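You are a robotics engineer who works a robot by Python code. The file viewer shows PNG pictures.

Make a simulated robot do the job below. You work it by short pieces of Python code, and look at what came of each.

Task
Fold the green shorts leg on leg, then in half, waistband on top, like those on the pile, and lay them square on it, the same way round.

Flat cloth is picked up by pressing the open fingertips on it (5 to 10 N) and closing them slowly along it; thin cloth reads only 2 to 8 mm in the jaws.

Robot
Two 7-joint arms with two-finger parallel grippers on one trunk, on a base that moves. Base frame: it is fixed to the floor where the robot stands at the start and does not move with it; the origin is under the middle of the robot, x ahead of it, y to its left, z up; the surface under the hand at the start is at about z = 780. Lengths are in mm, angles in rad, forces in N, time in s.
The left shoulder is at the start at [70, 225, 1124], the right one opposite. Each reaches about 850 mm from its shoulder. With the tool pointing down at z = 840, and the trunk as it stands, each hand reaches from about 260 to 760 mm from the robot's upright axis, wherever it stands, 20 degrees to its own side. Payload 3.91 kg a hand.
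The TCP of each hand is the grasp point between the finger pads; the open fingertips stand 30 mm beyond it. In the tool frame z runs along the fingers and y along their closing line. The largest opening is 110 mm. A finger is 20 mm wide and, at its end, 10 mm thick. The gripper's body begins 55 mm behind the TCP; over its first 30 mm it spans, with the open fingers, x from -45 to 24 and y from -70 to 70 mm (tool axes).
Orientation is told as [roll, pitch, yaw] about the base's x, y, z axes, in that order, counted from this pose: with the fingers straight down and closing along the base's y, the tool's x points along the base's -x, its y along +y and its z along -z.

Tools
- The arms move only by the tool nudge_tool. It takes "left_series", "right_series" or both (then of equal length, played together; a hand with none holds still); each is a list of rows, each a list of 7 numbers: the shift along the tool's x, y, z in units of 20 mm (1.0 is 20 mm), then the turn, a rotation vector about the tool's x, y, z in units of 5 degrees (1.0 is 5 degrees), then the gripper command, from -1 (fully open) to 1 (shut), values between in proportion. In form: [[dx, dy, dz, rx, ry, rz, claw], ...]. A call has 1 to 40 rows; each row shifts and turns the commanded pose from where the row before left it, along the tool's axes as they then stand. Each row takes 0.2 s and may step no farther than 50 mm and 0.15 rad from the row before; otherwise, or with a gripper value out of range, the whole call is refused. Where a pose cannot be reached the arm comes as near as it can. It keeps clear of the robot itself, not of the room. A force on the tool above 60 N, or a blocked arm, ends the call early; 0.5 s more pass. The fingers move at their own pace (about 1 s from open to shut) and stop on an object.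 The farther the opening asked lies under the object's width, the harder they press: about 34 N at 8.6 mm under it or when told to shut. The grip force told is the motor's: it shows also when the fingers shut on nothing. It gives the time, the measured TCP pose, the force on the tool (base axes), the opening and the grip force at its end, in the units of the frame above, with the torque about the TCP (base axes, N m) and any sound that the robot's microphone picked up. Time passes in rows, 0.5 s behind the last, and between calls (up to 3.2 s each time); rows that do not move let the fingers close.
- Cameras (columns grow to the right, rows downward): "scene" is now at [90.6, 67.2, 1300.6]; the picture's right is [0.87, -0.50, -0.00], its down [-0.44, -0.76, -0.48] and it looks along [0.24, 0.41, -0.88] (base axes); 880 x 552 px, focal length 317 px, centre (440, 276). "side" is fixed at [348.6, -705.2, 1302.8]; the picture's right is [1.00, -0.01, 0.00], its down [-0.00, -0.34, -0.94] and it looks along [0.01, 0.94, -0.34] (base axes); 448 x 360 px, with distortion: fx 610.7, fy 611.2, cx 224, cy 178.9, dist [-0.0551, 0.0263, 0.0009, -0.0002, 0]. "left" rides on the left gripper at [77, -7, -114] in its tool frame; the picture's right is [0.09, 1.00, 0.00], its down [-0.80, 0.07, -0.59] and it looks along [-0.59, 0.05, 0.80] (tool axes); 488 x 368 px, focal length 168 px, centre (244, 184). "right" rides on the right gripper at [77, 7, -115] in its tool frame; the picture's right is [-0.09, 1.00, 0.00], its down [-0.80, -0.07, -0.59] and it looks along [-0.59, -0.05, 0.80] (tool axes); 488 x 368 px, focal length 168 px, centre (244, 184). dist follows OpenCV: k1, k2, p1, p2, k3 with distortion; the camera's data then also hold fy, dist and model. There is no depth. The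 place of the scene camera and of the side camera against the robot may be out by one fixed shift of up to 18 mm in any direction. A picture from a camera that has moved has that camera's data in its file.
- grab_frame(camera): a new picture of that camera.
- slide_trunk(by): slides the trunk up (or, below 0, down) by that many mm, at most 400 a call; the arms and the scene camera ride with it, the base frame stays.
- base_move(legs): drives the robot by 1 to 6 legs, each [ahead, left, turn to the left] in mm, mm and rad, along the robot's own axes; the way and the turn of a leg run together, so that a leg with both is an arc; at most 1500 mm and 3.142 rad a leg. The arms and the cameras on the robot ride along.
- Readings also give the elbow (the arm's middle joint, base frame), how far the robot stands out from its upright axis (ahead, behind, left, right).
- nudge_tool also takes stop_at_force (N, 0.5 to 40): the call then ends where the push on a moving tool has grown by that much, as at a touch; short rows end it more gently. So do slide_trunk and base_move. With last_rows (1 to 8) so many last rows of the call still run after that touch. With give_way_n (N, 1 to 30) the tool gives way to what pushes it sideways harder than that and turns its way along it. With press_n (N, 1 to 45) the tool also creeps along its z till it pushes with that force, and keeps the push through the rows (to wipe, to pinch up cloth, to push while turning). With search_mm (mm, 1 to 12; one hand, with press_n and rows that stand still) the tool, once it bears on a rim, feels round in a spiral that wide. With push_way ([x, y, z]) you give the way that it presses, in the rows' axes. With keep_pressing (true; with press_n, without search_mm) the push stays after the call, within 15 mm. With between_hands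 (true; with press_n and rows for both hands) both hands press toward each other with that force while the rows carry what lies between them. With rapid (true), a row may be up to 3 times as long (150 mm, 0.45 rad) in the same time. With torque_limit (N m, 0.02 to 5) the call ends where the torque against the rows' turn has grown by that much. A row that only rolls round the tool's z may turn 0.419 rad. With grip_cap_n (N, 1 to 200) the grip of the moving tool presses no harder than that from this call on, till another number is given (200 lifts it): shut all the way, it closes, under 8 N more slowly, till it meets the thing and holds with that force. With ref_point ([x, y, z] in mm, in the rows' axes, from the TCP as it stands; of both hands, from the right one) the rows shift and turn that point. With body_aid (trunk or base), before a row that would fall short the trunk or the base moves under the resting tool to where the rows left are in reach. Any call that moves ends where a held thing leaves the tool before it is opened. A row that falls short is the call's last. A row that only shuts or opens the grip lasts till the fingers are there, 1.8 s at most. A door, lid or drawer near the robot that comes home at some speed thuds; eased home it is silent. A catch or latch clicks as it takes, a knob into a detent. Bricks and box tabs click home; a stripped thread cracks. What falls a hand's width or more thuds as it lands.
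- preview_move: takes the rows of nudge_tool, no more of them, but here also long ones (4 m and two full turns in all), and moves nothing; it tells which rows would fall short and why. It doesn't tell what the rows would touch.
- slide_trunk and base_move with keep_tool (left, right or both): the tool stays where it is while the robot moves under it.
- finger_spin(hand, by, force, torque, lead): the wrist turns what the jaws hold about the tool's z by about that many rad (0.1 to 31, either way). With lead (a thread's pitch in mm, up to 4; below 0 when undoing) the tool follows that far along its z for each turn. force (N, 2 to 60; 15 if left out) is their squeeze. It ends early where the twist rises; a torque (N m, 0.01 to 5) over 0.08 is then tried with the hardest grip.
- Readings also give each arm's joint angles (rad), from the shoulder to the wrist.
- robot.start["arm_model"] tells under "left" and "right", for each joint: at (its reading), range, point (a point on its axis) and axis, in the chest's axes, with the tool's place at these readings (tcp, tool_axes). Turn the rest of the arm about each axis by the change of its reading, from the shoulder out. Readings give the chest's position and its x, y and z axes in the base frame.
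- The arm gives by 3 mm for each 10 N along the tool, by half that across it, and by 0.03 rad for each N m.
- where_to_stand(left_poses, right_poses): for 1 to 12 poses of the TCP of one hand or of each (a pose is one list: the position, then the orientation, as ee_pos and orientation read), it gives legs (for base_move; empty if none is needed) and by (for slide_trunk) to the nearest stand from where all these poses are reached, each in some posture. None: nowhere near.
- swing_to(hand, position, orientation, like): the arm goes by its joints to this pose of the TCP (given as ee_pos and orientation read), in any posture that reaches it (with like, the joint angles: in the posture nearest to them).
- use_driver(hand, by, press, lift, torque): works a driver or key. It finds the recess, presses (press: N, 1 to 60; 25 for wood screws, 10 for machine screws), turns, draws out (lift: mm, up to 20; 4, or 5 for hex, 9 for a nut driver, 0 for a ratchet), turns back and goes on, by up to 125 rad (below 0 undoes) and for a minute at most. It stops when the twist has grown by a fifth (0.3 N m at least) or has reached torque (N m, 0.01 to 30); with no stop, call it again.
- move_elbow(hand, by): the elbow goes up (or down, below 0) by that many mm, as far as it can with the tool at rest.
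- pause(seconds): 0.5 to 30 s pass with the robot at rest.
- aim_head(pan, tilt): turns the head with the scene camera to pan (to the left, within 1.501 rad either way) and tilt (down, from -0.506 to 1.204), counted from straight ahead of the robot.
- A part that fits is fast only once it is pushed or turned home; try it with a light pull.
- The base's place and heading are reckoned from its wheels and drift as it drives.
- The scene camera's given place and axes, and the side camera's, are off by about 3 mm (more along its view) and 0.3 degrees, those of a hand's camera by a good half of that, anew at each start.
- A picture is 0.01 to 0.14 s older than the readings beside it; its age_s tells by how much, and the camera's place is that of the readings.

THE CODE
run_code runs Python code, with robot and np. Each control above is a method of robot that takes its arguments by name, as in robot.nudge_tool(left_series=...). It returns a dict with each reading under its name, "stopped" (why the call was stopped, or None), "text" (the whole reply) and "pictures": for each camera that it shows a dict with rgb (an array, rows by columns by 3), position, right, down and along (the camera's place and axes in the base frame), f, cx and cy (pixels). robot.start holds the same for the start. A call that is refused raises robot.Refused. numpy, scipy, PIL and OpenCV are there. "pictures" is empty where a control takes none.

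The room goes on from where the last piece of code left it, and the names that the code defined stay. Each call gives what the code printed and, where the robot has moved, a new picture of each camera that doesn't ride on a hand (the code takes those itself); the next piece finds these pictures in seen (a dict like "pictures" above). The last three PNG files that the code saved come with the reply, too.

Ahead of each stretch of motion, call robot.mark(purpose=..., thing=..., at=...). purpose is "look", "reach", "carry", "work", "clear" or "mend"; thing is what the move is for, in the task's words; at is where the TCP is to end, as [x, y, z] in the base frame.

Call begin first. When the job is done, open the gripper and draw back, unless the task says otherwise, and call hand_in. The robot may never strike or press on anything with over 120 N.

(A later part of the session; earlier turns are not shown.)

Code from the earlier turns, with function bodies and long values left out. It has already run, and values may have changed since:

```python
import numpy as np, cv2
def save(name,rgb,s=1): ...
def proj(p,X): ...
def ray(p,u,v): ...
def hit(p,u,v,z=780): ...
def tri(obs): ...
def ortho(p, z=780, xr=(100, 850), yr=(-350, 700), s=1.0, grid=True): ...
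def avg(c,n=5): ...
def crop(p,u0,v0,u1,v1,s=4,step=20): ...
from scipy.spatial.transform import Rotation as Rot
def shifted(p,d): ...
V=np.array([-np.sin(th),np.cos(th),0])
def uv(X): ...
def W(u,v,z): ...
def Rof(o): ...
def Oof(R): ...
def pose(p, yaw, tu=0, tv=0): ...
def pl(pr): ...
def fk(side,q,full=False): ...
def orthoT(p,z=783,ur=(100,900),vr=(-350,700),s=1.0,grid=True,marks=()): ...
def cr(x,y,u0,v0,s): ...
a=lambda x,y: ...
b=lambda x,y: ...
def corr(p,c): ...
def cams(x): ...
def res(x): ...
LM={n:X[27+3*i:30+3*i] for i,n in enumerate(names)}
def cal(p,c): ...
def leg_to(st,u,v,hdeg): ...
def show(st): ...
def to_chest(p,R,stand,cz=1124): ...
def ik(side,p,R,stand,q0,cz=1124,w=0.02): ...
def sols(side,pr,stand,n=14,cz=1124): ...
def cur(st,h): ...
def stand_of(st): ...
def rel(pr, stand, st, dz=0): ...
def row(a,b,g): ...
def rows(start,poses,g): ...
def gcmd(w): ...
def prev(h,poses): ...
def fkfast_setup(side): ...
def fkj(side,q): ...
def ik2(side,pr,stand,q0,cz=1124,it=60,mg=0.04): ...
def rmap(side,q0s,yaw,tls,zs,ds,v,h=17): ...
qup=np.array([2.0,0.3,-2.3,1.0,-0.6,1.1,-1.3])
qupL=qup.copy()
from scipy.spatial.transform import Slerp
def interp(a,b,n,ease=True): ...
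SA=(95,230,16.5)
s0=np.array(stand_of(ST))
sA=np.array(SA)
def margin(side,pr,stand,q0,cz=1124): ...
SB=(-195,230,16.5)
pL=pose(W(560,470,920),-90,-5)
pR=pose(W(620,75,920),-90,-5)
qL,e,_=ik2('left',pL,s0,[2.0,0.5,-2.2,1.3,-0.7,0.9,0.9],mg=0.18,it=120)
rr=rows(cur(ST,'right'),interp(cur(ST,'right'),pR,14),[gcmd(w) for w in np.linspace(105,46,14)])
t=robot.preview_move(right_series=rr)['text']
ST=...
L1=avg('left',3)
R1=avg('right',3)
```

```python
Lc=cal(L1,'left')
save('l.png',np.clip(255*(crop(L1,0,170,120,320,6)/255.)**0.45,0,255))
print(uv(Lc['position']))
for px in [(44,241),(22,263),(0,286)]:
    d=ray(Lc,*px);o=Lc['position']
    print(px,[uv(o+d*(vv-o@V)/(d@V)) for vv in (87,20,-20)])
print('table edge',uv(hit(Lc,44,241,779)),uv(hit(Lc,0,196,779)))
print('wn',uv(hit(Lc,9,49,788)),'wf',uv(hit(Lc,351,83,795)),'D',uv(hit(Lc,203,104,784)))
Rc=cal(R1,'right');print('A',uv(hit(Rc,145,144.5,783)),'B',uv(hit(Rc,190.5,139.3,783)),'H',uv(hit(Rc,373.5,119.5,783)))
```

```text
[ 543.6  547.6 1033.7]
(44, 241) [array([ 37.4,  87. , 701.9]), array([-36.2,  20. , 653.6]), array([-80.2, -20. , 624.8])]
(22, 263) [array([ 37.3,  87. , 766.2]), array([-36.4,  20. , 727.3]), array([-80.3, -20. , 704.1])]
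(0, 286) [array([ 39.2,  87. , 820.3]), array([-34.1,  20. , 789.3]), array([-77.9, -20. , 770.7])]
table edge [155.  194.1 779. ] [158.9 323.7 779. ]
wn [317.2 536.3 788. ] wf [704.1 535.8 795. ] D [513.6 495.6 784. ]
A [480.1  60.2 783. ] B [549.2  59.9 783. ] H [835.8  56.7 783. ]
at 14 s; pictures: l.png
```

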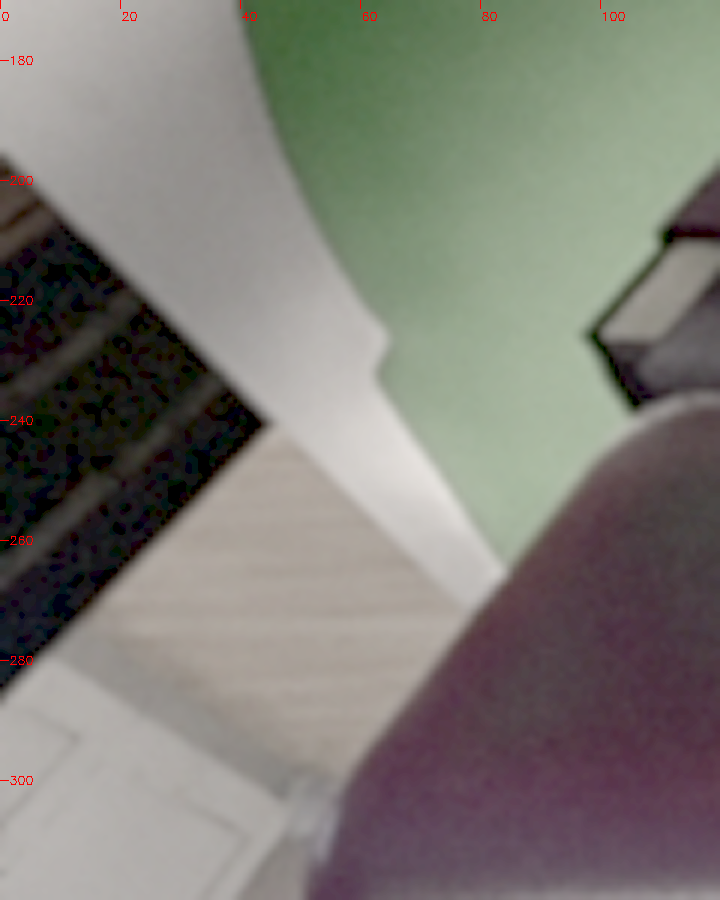

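```python
SA=(100,230,16.5)
lg=leg_to(ST,*SA);print(lg)
robot.mark(purpose="reach",thing="green shorts, far leg",at=[float(a) for a in W(808,78,812)])
ST=robot.base_move(legs=[lg],keep_tool="both");show(ST);print(ST['text'][-200:])
```

```text
[112.48049360159864, 127.17405822821601, 0.24835099599060512]
t 18.0 stopped None base [101.4 225.3] 15.7 chest z 1124.7
left [556.6 466.  922.3] ori [  5.3  -0.1 -81.9] F [ 0.7 -0.2  0.2] w 110.0 g 0.0 q [2.059, 0.429, -2.03, 1.7, -1.222, 0.333, 0.97] el [ 317.3  639.7 1248. ]
right [613.7  68.6 923.3] ori [  5.2  -0.1 -81.9] F [0.  0.  0.5] w 46.1 g 0.0 q [2.438, 0.935, -2.473, 1.988, -1.206, 0.291, -1.962] el [ 421.2 -155.9 1257. ]

stands out: [570.0, 270.0, 420.0, 530.0]
chest position: [61.0, 246.1, 1124.7]
chest axes: [[0.9134, 0.4071, 0.0028], [-0.4071, 0.9134, -0.0053], [-0.0047, 0.0037, 1.0]]
head pan, tilt: [-0.099, 1.1]
at 18 s; pictures: scene, side
```

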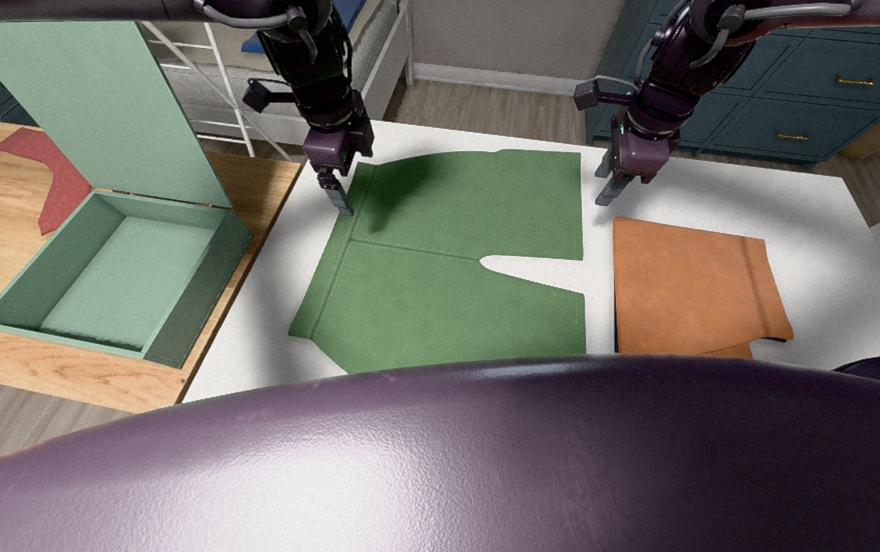

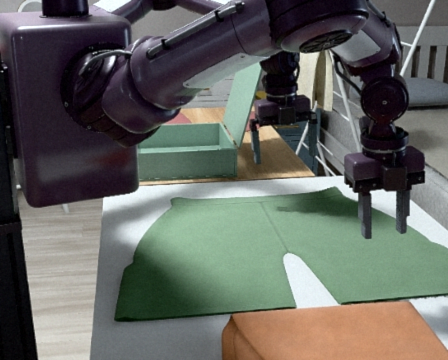

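```python
def look(n=3,cs=('scene','left','right','side')):
    global C
    C={c:cal(avg(c,n),c) for c in cs};return C
look()
GM=[tuple(uv(LM[n])[:2]) for n in('A','B','C','D','Hfar','Wnear')]+[(704,536)]
kw=dict(ur=(300,880),vr=(0,620),s=1.8,marks=GM)
save('a.png',orthoT(C['scene'],**kw));save('b.png',orthoT(C['right'],**kw));save('c.png',orthoT(C['left'],**kw))
```

```text
at 18 s; pictures: a.png, b.png, c.png
```

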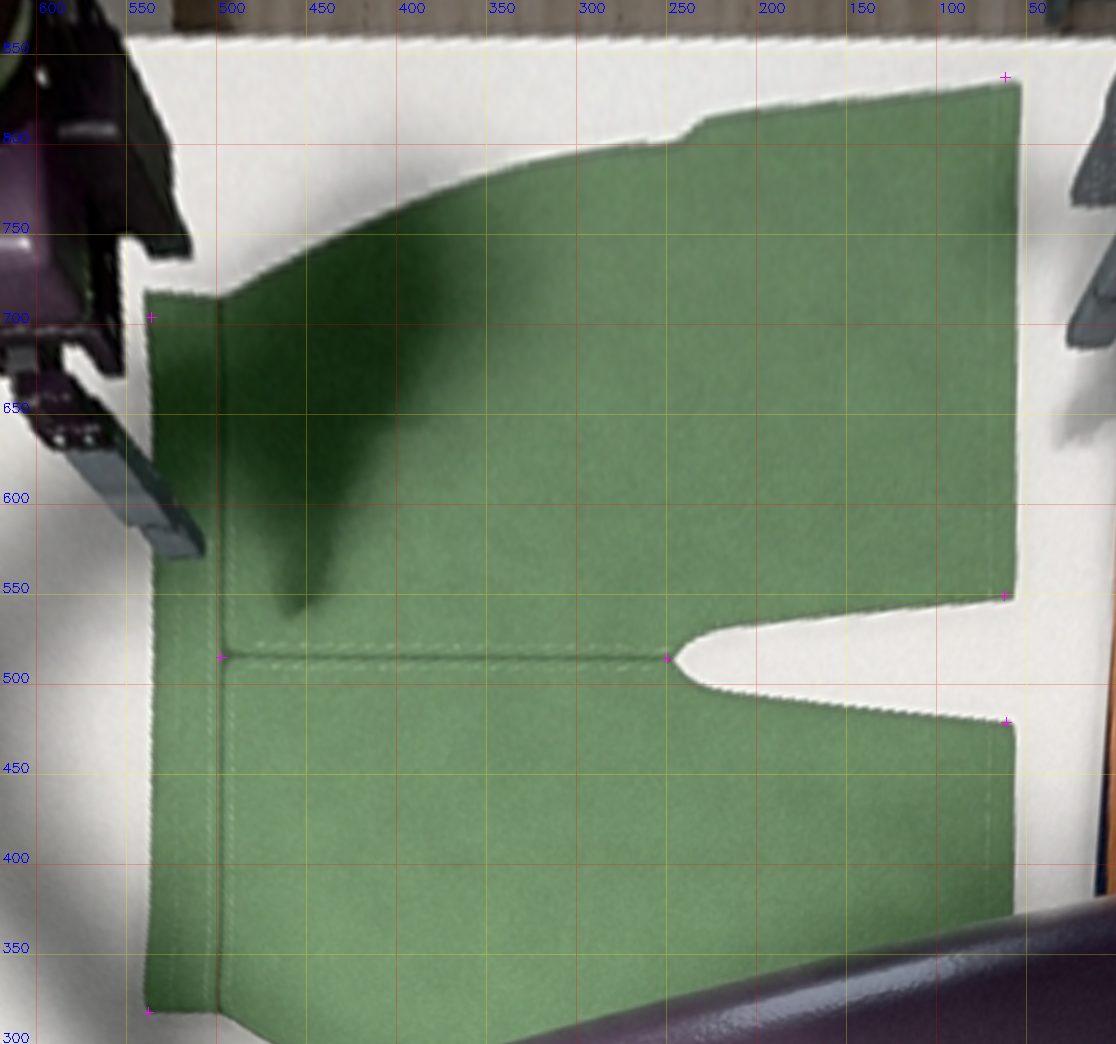

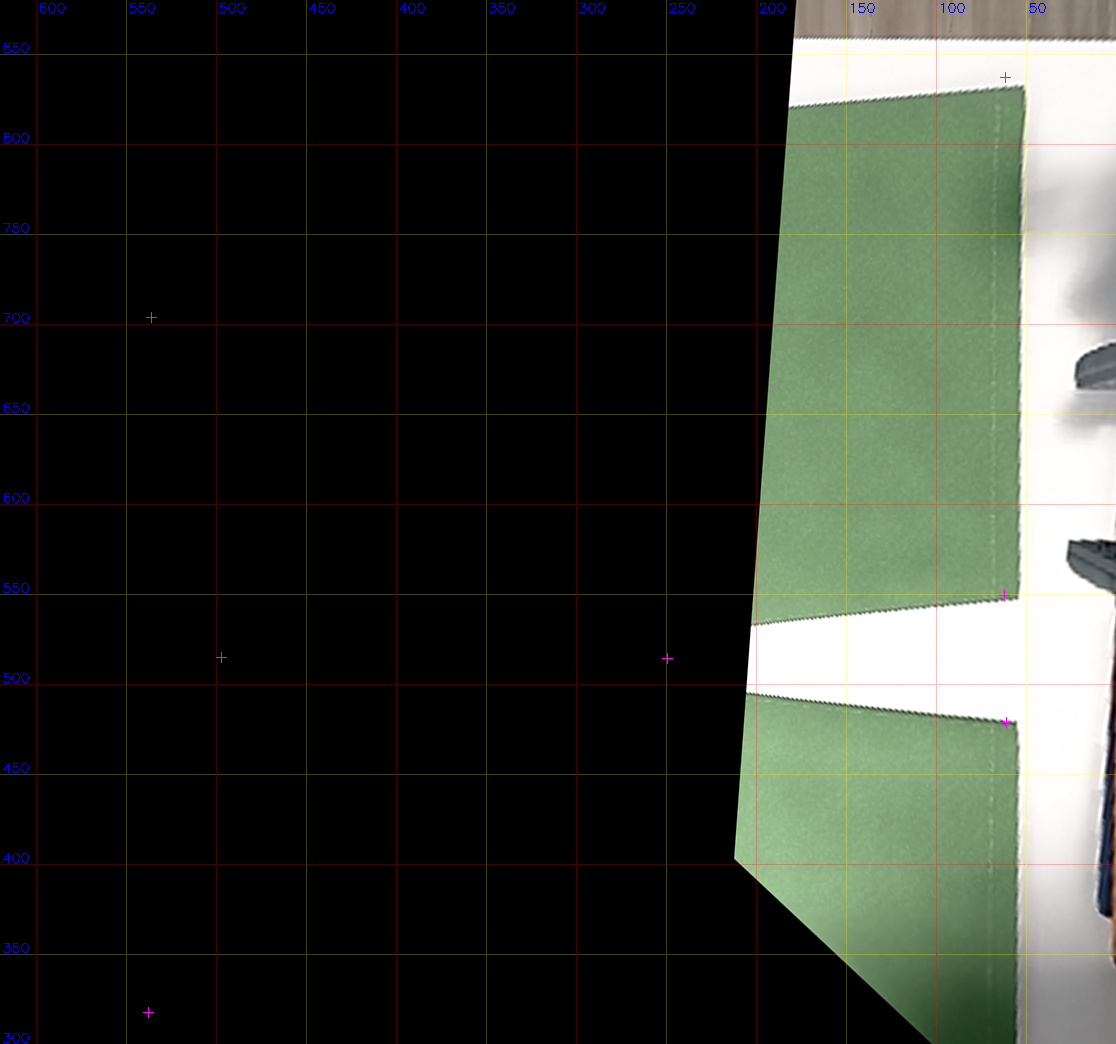

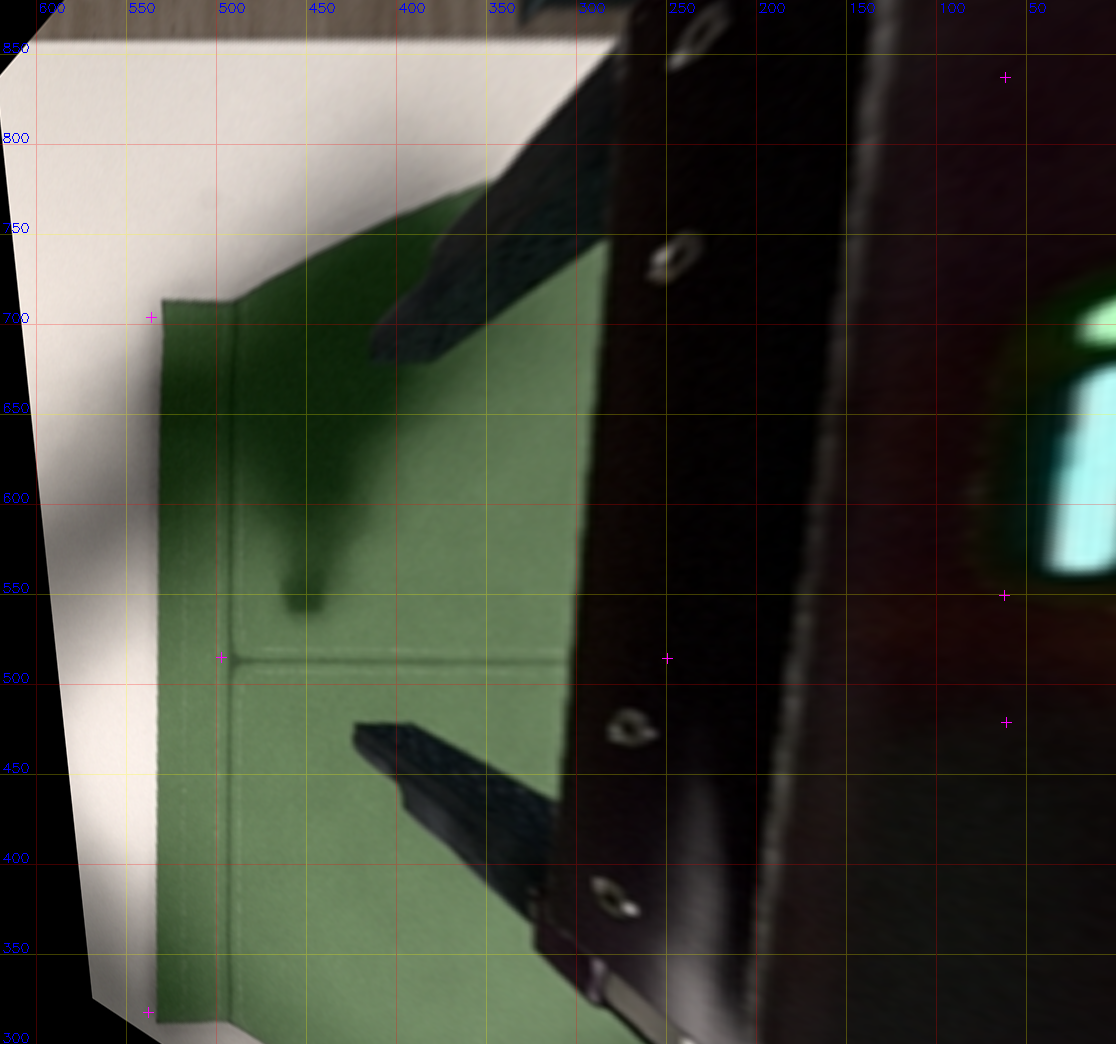

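```python
from scipy.interpolate import PchipInterpolator
def spline(keys,n,ts=None,ease=0.5):
    # smooth path through key poses; keys[0] is the start
    P_=np.array([k[0] for k in keys])
    if ts is None:
        d=np.r_[0,np.cumsum(np.linalg.norm(np.diff(P_,axis=0),axis=1)+1e-3)];ts=d/d[-1]
    t=np.arange(1,n+1)/n;t=(1-ease)*t+ease*(3*t**2-2*t**3)
    f=PchipInterpolator(ts,P_);sl=Slerp(ts,Rot.from_matrix([k[1] for k in keys]))
    return [(f(k),sl(min(k,1)).as_matrix()) for k in t]
def go(L=None,R=None,gL=None,gR=None,check=True,**kw):
    global ST
    a={}
    if L is not None:a['left_series']=rows(cur(ST,'left'),L,gL)
    if R is not None:a['right_series']=rows(cur(ST,'right'),R,gR)
    if check:
        t=robot.preview_move(**a)['text']
        if 'every row' not in t:
            print('NOT RUN:',t);return False
    ST=robot.nudge_tool(**a,**kw);show(ST)
    ex=ST['text'].split('head pan, tilt')[-1].split('\n')[1:]
    if ex:print(ex)
    return True
n=12
Lp=spline([cur(ST,'left'),pose(W(685,511,860),-90),pose(W(691,513,826),-90)],n,ts=[0,.72,1])
Rp=spline([cur(ST,'right'),pose(W(790,72,860),-90),pose(W(800,72,824),-90)],n,ts=[0,.72,1])
robot.mark(purpose="reach",thing="green shorts, far leg's hem and waist corners",at=[float(a) for a in W(800,72,812)])
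go(Lp,Rp,[gcmd(w) for w in np.r_[np.linspace(100,46,7),[46]*5]],gcmd(46))
look()
save('l.png',C['left']['rgb'],2);save('r.png',C['right']['rgb'],2)
```

```text
t 21.1 stopped None base [101.5 225.1] 15.7 chest z 1124.9
left [691.2 512.5 826.4] ori [ -0.1  -0.1 -82. ] F [ 2.3 -0.2 -0.2] w 46.2 g 0.1 q [1.705, -0.056, -2.354, 0.646, -1.148, 0.7, 0.52] el [ 400.9  517.7 1150. ]
right [799.8  71.2 823.8] ori [  0.   0. -82.] F [ 0.8 -1.5  0.7] w 46.1 g 0.1 q [1.749, 0.454, -2.34, 0.806, -1.148, 0.588, -2.445] el [ 525.4   -6.1 1160. ]
at 21 s; pictures: scene, side, l.png, r.png
```

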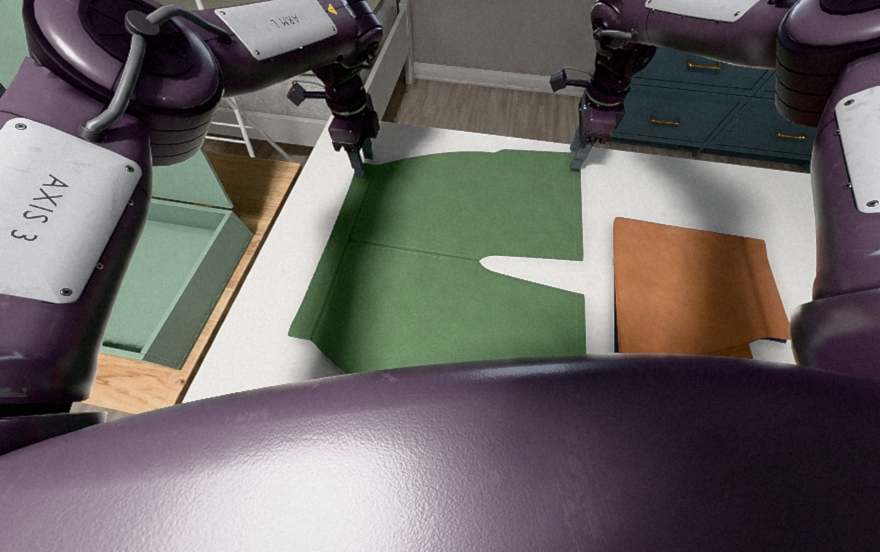

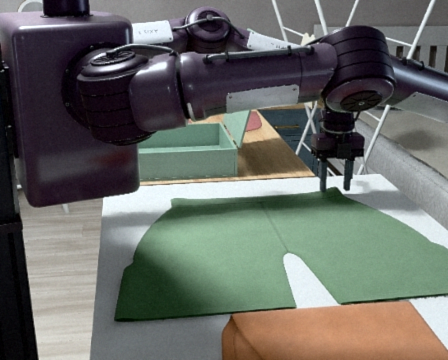

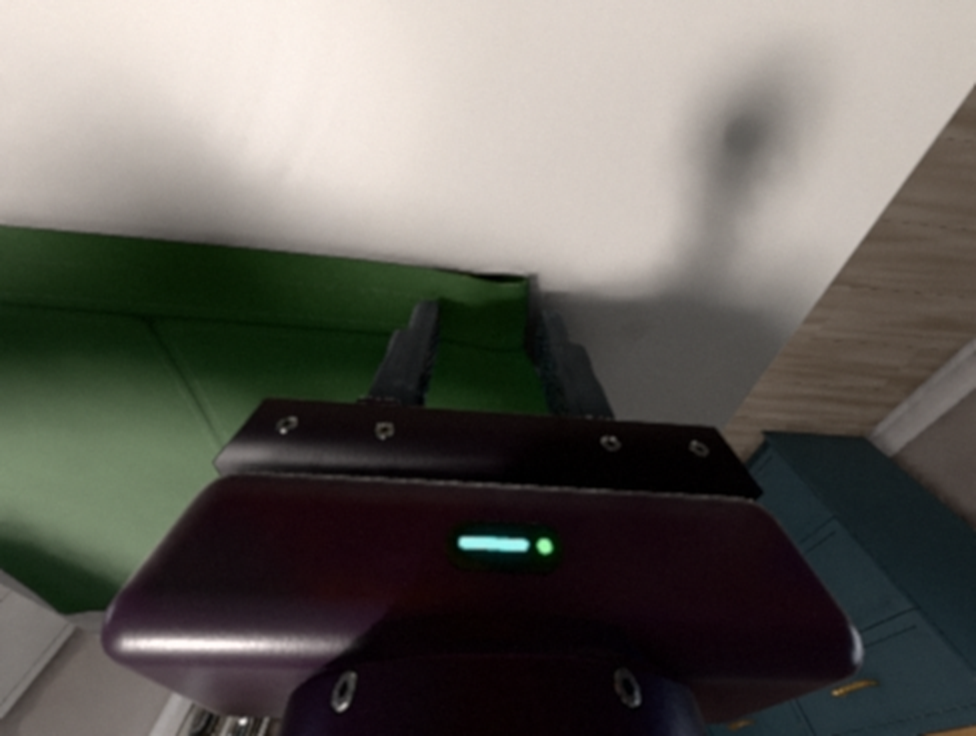

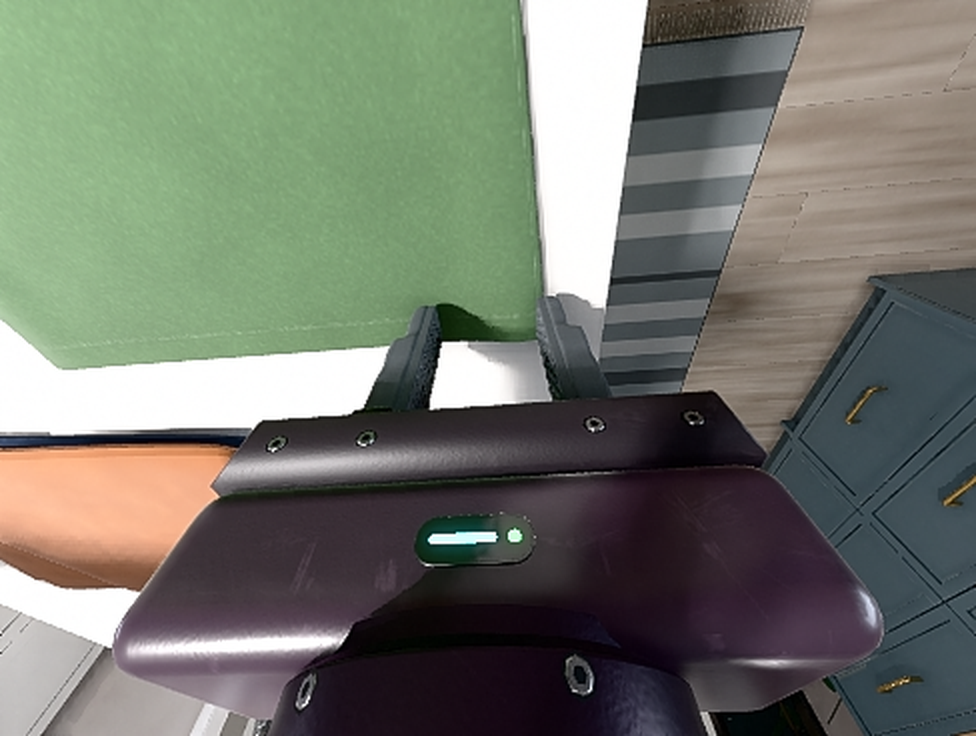

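```python
g=gcmd(46)
ST=robot.nudge_tool(left_series=[[0,0,0.2,0,0,0,g]]*2+[[0,0,0,0,0,0,g]]*3,right_series=[[0,0,0.15,0,0,0,g]]*2+[[0,0,0,0,0,0,g]]*3,press_n=7,keep_pressing=True);show(ST);print(ST['text'][-200:])
look()
def two(name,s=4,box=(150,90,340,230)):
    save(name,np.hstack([np.clip(255*(crop(C['left'],*box,s)/255.)**0.6,0,255),crop(C['right'],*box,s)]))
two('h.png')
```

```text
t 22.5 stopped None base [101.5 225.1] 15.7 chest z 1125.1
left [690.7 512.8 813.2] ori [ -0.1  -0.1 -82. ] F [-0.1 -0.7  6.7] w 46.4 g 0.3 q [1.674, -0.066, -2.365, 0.62, -1.133, 0.698, 0.522] el [ 401.6  515.6 1141. ]
right [799.7  71.3 813.1] ori [  0.   0. -82.] F [2.3 0.4 3.9] w 46.1 g 0.1 q [1.724, 0.447, -2.34, 0.789, -1.129, 0.586, -2.442] el [ 525.7   -4.1 1153. ]
16]
stands out: [710.0, 260.0, 290.0, 410.0]
chest position: [61.7, 246.4, 1125.1]
chest axes: [[0.9134, 0.407, 0.0023], [-0.407, 0.9134, -0.0054], [-0.0043, 0.004, 1.0]]
head pan, tilt: [-0.099, 1.1]
at 22 s; pictures: scene, side, h.png
```

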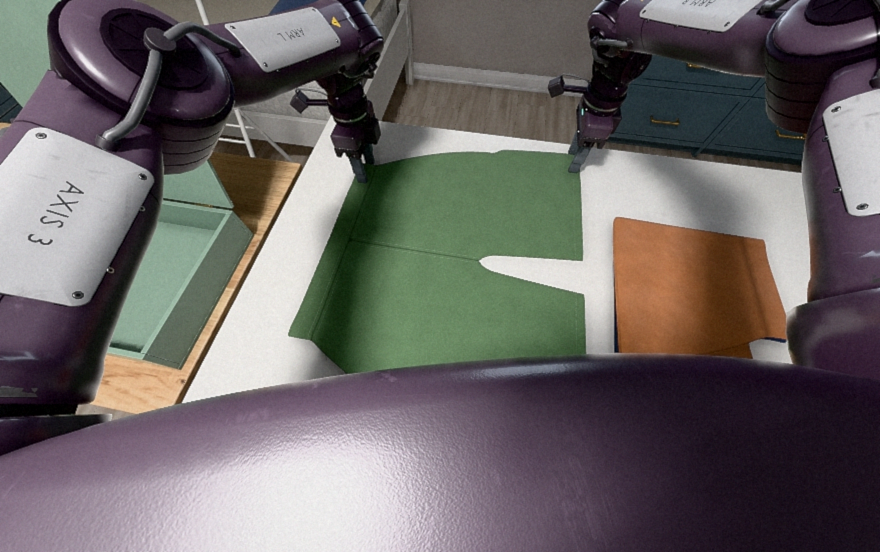

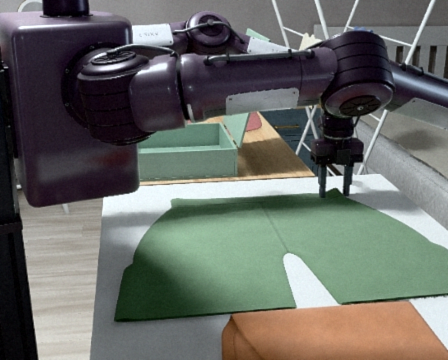

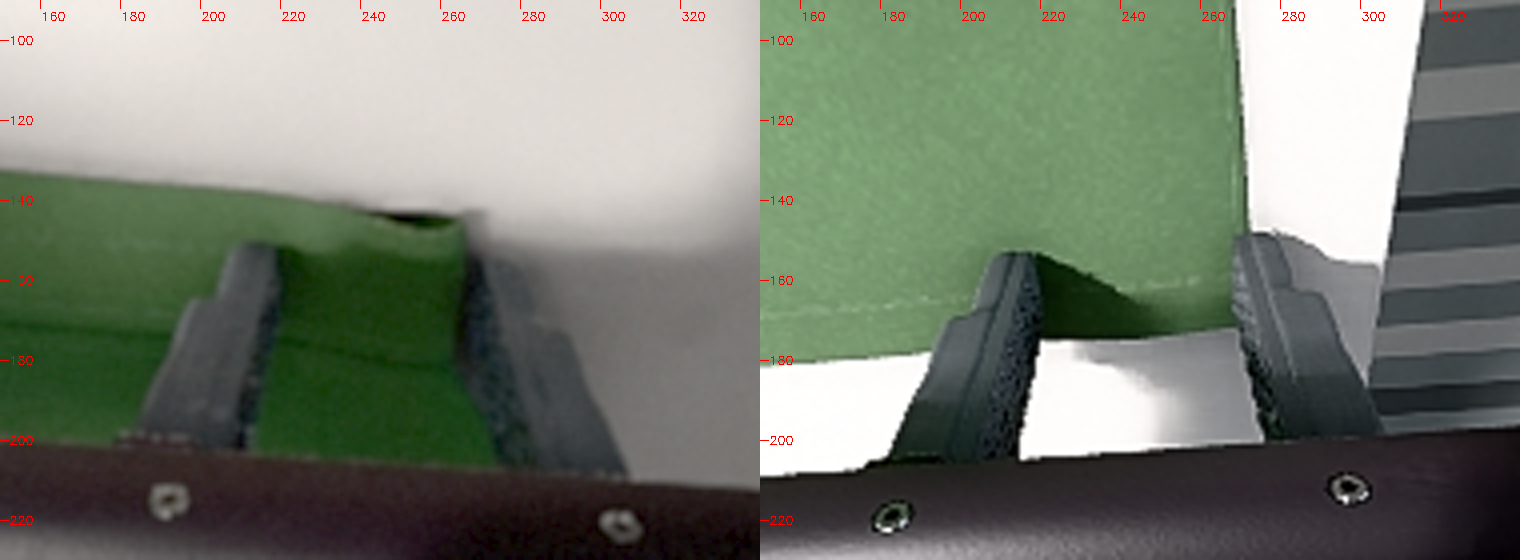

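```python
ws=[46,42,38,34,30,26,22,18,13,6,0,0,0]
def pinchrows(ws,sgn,frac=1.0,wmin=8):
    out=[];w0=ws[0]
    for w in ws:
        w1=max(w,wmin);out.append([0,float(sgn*frac*(w0-w1)/2/20),0,0,0,0,gcmd(w)]);w0=w1
    return out
robot.mark(purpose="reach",thing="green shorts, pinch the far leg's corners",at=[float(a) for a in W(781,72,813)])
ST=robot.nudge_tool(left_series=pinchrows(ws,-1),right_series=pinchrows(ws,-1),press_n=7);show(ST);print(ST['text'][-100:])
look();two('h.png')
```

```text
t 30.0 stopped None base [101.5 225.1] 15.7 chest z 1125.0
left [673.4 512.7 814.8] ori [  0.3   0.2 -82. ] F [4.4 1.7 7. ] w 7.5 g 27.7 q [1.721, 0.044, -2.262, 0.819, -1.141, 0.559, 0.567] el [ 393.7  545.  1157. ]
right [781.3  72.4 812.9] ori [  0.2   0.2 -81.8] F [1.6 0.2 7.2] w 7.1 g 6.6 q [1.763, 0.531, -2.293, 0.953, -1.127, 0.494, -2.393] el [ 521.2  -28.7 1162. ]
34, 0.407, 0.0027], [-0.407, 0.9134, -0.0056], [-0.0048, 0.0041, 1.0]]
head pan, tilt: [-0.099, 1.1]
at 30 s; pictures: scene, side, h.png
```

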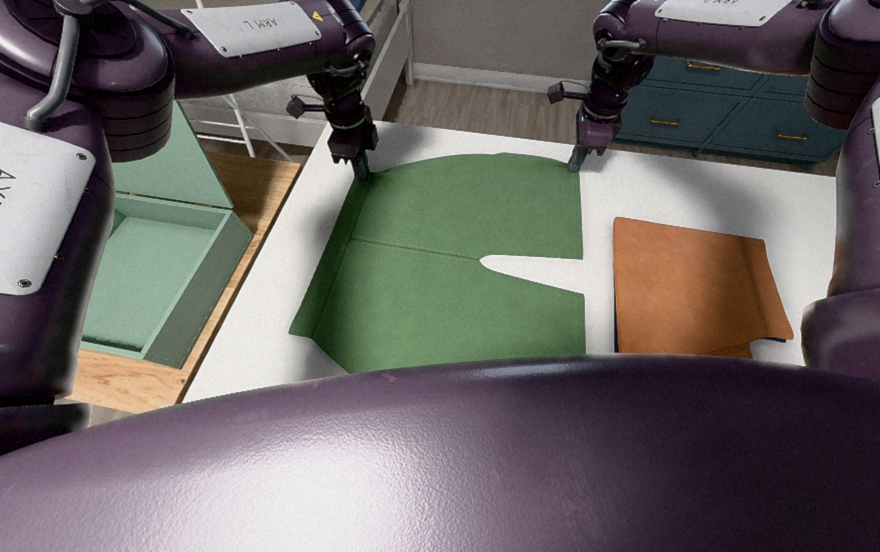

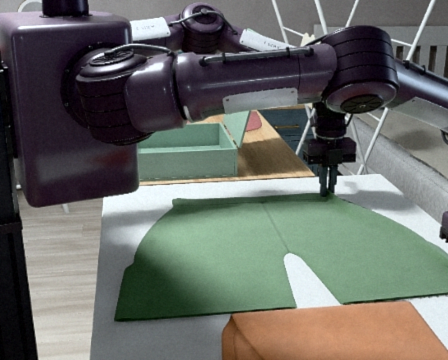

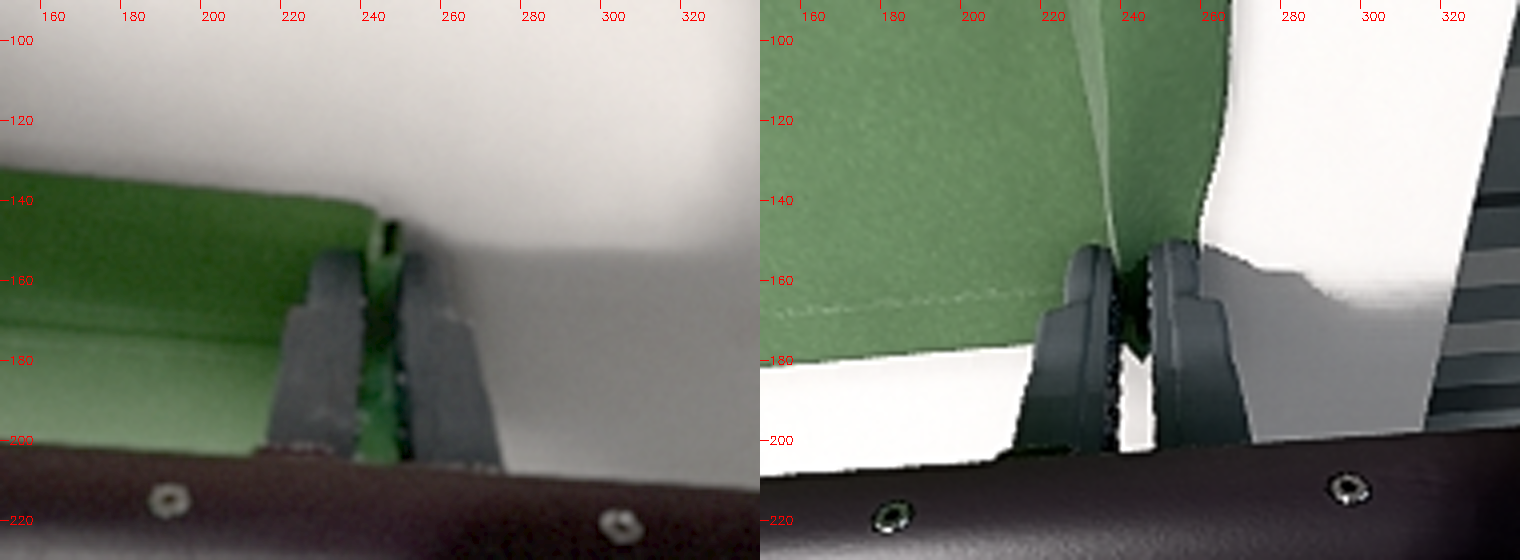

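```python
def tip(u,v,z,yaw,tu=0,tv=0):
    p,R=pose(W(u,v,z),yaw,tu,tv);return p-30*R[:,2],R
def tip_of(st,h):
    p,R=cur(st,h);return uv(p+30*R[:,2])
def ride(stand,c,phi):
    a=np.radians(phi);Rm=np.array([[np.cos(a),-np.sin(a)],[np.sin(a),np.cos(a)]])
    q=Rm@(np.array(stand[:2])-c)+c;return (q[0],q[1],stand[2]+phi)
vR,vL=79,508
for oR,oL in ((145,97),(155,100),(160,105)):
    k=(oR-oL)/(vL-vR);phi=-2*np.degrees(np.arctan(k));c=np.array([513,vR+oR/k])
    SB=ride(stand_of(ST),c,phi);print(oR,oL,phi,np.round(SB,1))
    print([margin('right',tip(513+oR,vR,988,-90-phi/2,-20),stand_of(ST),qup),margin('left',tip(513+oL,vL,893,-90-phi/2,-20),stand_of(ST),qupL)],
     [margin('right',tip(a,72,b,-90,t),SB,qup) for a,b,t in((300,900,-25),(258,792,-25),(258,792,-35),(258,792,-45),(215,800,-30),(215,880,-20))],
     [margin('left',tip(a,513,b,-90,t),SB,qupL) for a,b,t in((366,792,-35),(366,792,-45),(320,800,-35))])
```

```text
145 97 -12.768327879024918 [-142.4  344.5    3. ]
[0.18, 0.25] [0.13, 0.08, 0.03, -1, -1, -1] [0.25, 0.25, 0.25]
155 100 -14.61151906662165 [-153.3  363.3    1.1]
[0.18, 0.25] [0.18, 0.18, 0.08, -1, -1, -1] [0.25, 0.25, 0.25]
160 105 -14.61151906662165 [-163.2  364.5    1.1]
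[0.18, 0.25] [0.18, 0.18, 0.08, -1, -1, 0.03] [0.25, 0.25, 0.25]
at 30 s; pictures: none, as the robot has not moved
```

```python
for dz in (70,90):
  for oR,oL in ((150,98),(155,100)):
    k=(oR-oL)/(vL-vR);phi=-2*np.degrees(np.arctan(k));c=np.array([513,vR+oR/k])
    SB=ride(stand_of(ST),c,phi);print(dz,oR,oL,phi,np.round(SB,1))
    print([margin('right',tip(a,72,b,-90,t),SB,qup,1125+dz) for a,b,t in((300,900,-25),(258,792,-25),(258,792,-35),(258,792,-45),(215,800,-30),(215,880,-20),(215,880,0))])
```

```text
70 150 98 -13.822454238049362 [-147.3  355.     1.9]
[0.18, 0.25, 0.08, -1, 0.08, 0.03, 0.18]
70 155 100 -14.61151906662165 [-153.3  363.3    1.1]
[0.25, 0.25, 0.13, -1, 0.13, 0.03, 0.18]
90 150 98 -13.822454238049362 [-147.3  355.     1.9]
[0.25, 0.25, 0.08, -1, 0.08, 0.03, 0.18]
90 155 100 -14.61151906662165 [-153.3  363.3    1.1]
[0.25, 0.25, 0.08, -1, 0.08, 0.08, 0.18]
at 30 s; pictures: none, as the robot has not moved
```

```python
oR,oL=160,103;k=(oR-oL)/(vL-vR);phi=-2*np.degrees(np.arctan(k));cen=np.array([513,vR+oR/k])
n=10
Rp=spline([cur(ST,'right'),tip(768,73,805,-89,-3),tip(513+oR,vR,910,-90-phi/2,-20)],n,ts=[0,.2,1])
Lp=spline([cur(ST,'left'),tip(668,512.5,797,-89,-3),tip(513+oL,vL,826,-90-phi/2,-20)],n,ts=[0,.2,1])
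robot.mark(purpose="work",thing="green shorts, fold leg on leg",at=[float(a) for a in tip(258,72,792,-90,-35)[0]])
go(Lp,Rp,1,1);print(tip_of(ST,'left'),tip_of(ST,'right'))
look();two('h.png',3,(110,50,380,240))
```

```text
t 33.2 stopped None base [101.5 225.1] 15.7 chest z 1124.7
left [607.3 509.5 848.4] ori [ 19.5  -2.8 -74.6] F [ 0.7 -0.6  1.9] w 4.2 g 33.6 q [1.859, 0.559, -2.058, 1.672, -0.988, -0.042, 0.969] el [ 312.   673.8 1190. ]
right [665.1  80.6 932.6] ori [ 19.5  -2.8 -74.9] F [-0.3 -0.5  1.6] w 6.6 g 5.7 q [2.189, 1.031, -2.147, 1.953, -1.288, -0.04, -2.126] el [ 434.8 -166.9 1213. ]
[617.4 509.4 820.2] [675.2  80.4 904.4]
at 34 s; pictures: scene, side, h.png
```

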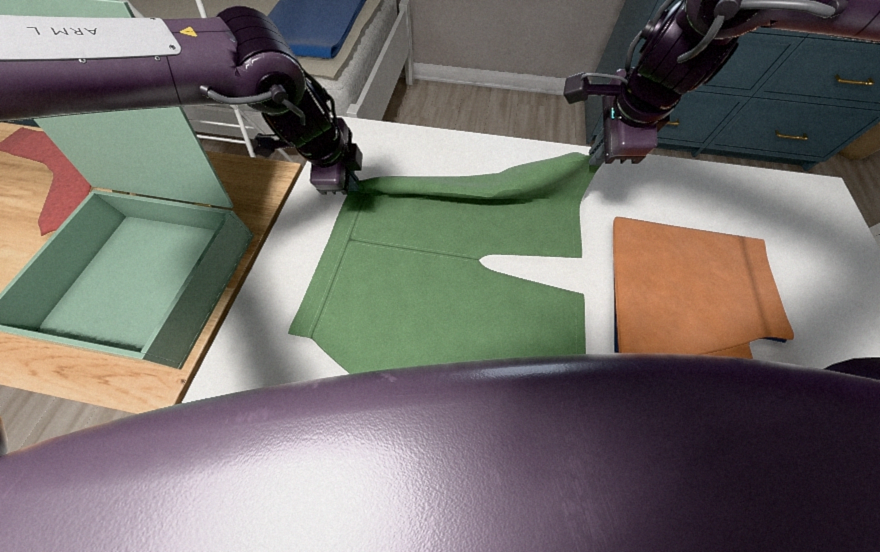

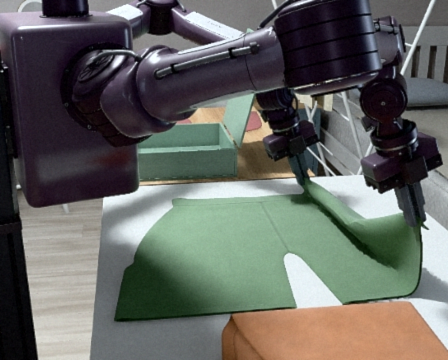

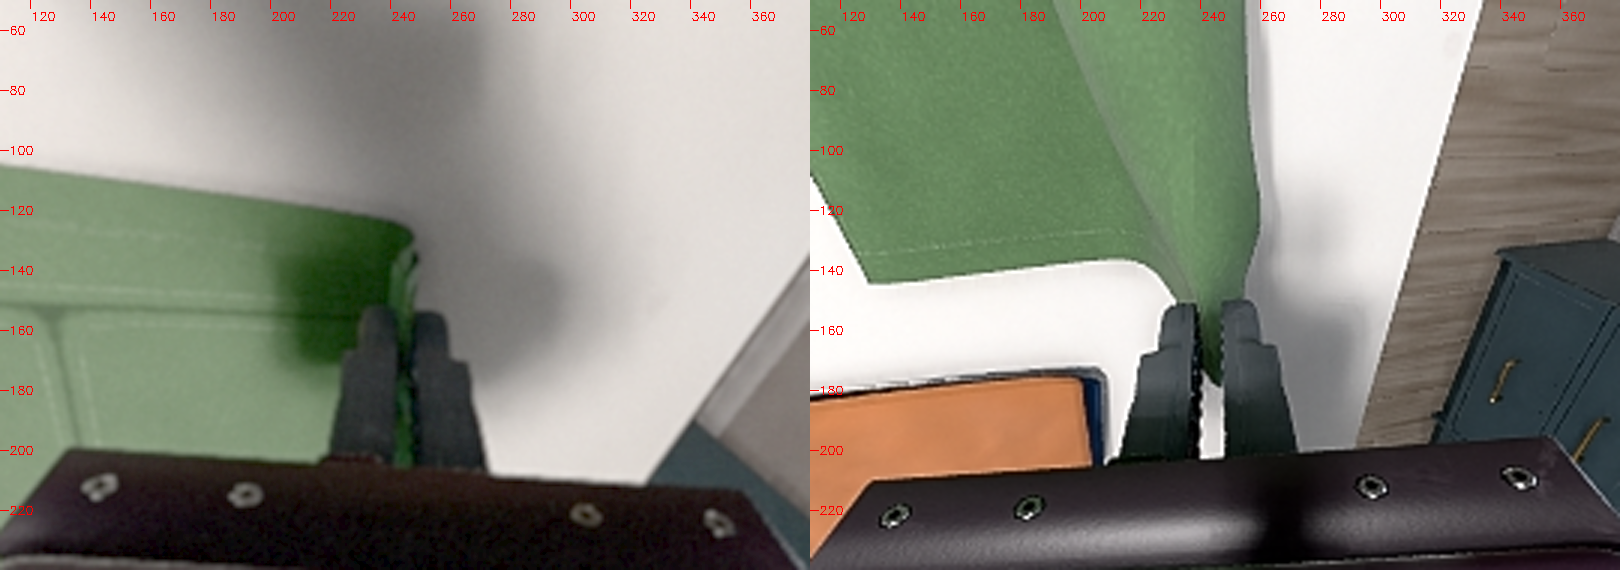

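```python
ST=robot.slide_trunk(by=75);show(ST);print(tip_of(ST,'left'),tip_of(ST,'right'))
if ST['right_gripper_width']>2 and ST['left_gripper_width']>2:
    SB=ride(stand_of(ST),cen,phi);lg=leg_to(ST,*SB);print(SB,lg)
    ST=robot.base_move(legs=[lg]);show(ST);print(ST['text'][-100:]);print(tip_of(ST,'left'),tip_of(ST,'right'))
look();two('h.png',2,(0,0,400,260))
```

```text
t 35.1 stopped None base [101.5 225.1] 15.7 chest z 1199.1
left [607.4 509.6 921.9] ori [ 19.4  -2.7 -74.6] F [ 1.8 -2.9  0. ] w 4.2 g 34.1 q [1.868, 0.552, -2.073, 1.672, -0.977, -0.035, 0.976] el [ 312.9  672.6 1267. ]
right [ 665.1   80.5 1007.6] ori [ 19.5  -2.8 -74.9] F [ 0.4 -0.6  1.1] w 6.6 g 5.5 q [2.204, 1.03, -2.162, 1.955, -1.281, -0.033, -2.126] el [ 434.8 -166.9 1289. ]
[617.4 509.6 893.6] [675.2  80.3 979.4]
(np.float64(-160.52160499759736), np.float64(369.26370975492546), np.float64(0.5982502342633786)) [-239.62252543689013, 180.41267331416577, -0.26418689424973596]
t 37.8 stopped None base [-156.3  372.7] 1.4 chest z 1198.3
left [403.6 513.5 920.8] ori [ 19.4  -2.7 -89.3] F [ 2.  -0.5  2.3] w 4.1 g 33.4 q [1.876, 0.576, -2.073, 1.702, -0.976, -0.045, 0.979] el [ 153.9  754.8 1268. ]
right [ 350.3   83.8 1005.7] ori [ 19.4  -2.7 -89.7] F [0.3 0.1 1.4] w 6.6 g 5.4 q [2.215, 1.028, -2.155, 1.979, -1.295, -0.037, -2.101] el [  61.3  -94.6 1291. ]
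87, 0.1606, -0.0045], [-0.1606, 0.987, 0.0007], [0.0045, 0.0001, 1.0]]
head pan, tilt: [-0.099, 1.1]
[413.3 510.9 892.5] [360.   81.1 977.4]
at 38 s; pictures: scene, side, h.png
```

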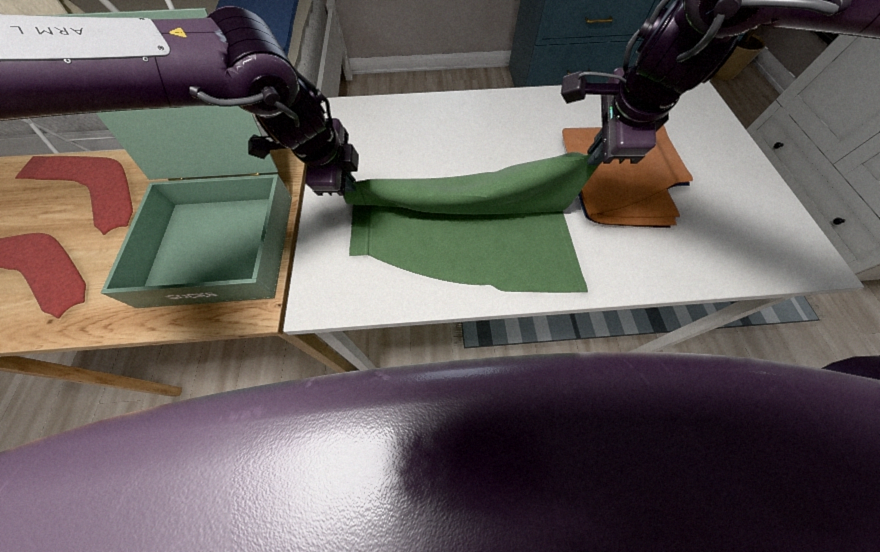

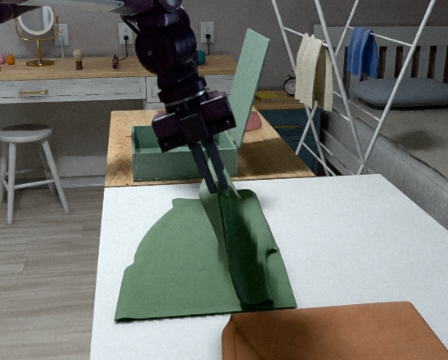

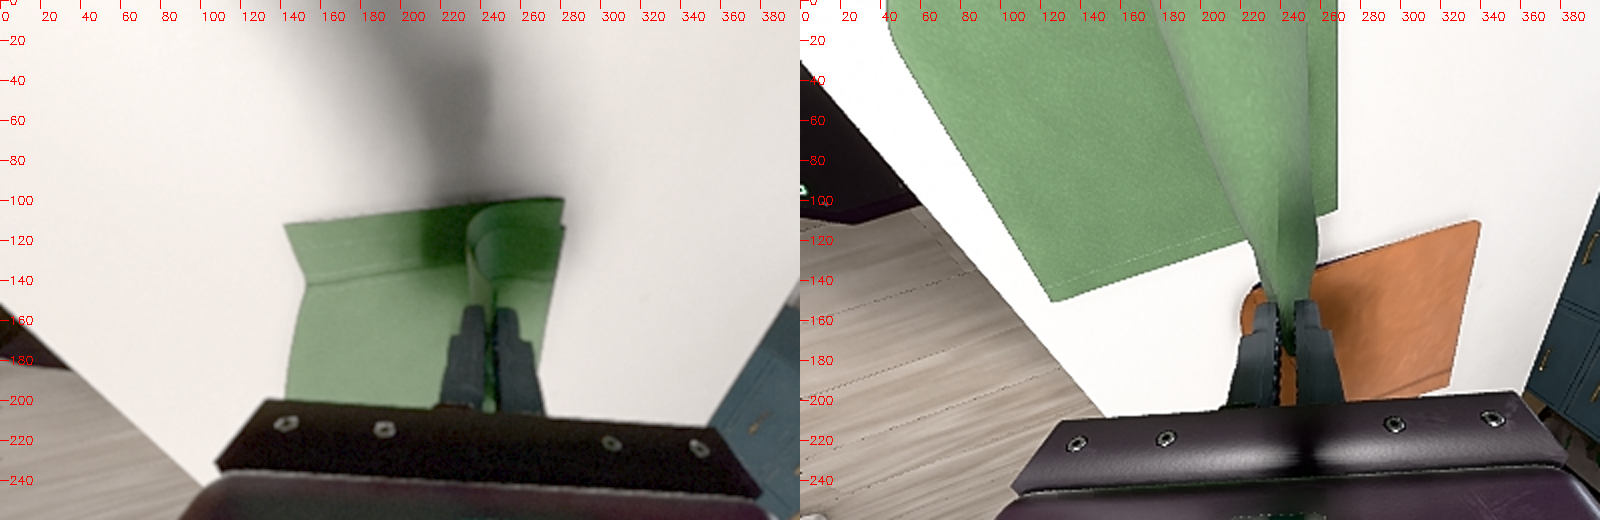

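```python
save('a.png',crop(C['side'],100,150,330,340,5))
save('b.png',crop(C['scene'],320,120,640,310,4))
GM=[(479,61),(514,250),(515,497),(318,538),(192,61),(369.5,17),(642,8)]
kw=dict(ur=(150,680),vr=(-20,620),s=1.2,marks=GM)
save('c.png',np.vstack([np.hstack([orthoT(C['scene'],**kw),orthoT(C['side'],**kw)]),np.hstack([orthoT(C['left'],**kw),orthoT(C['right'],**kw)])]))
```

```text
at 38 s; pictures: a.png, b.png, c.png
```

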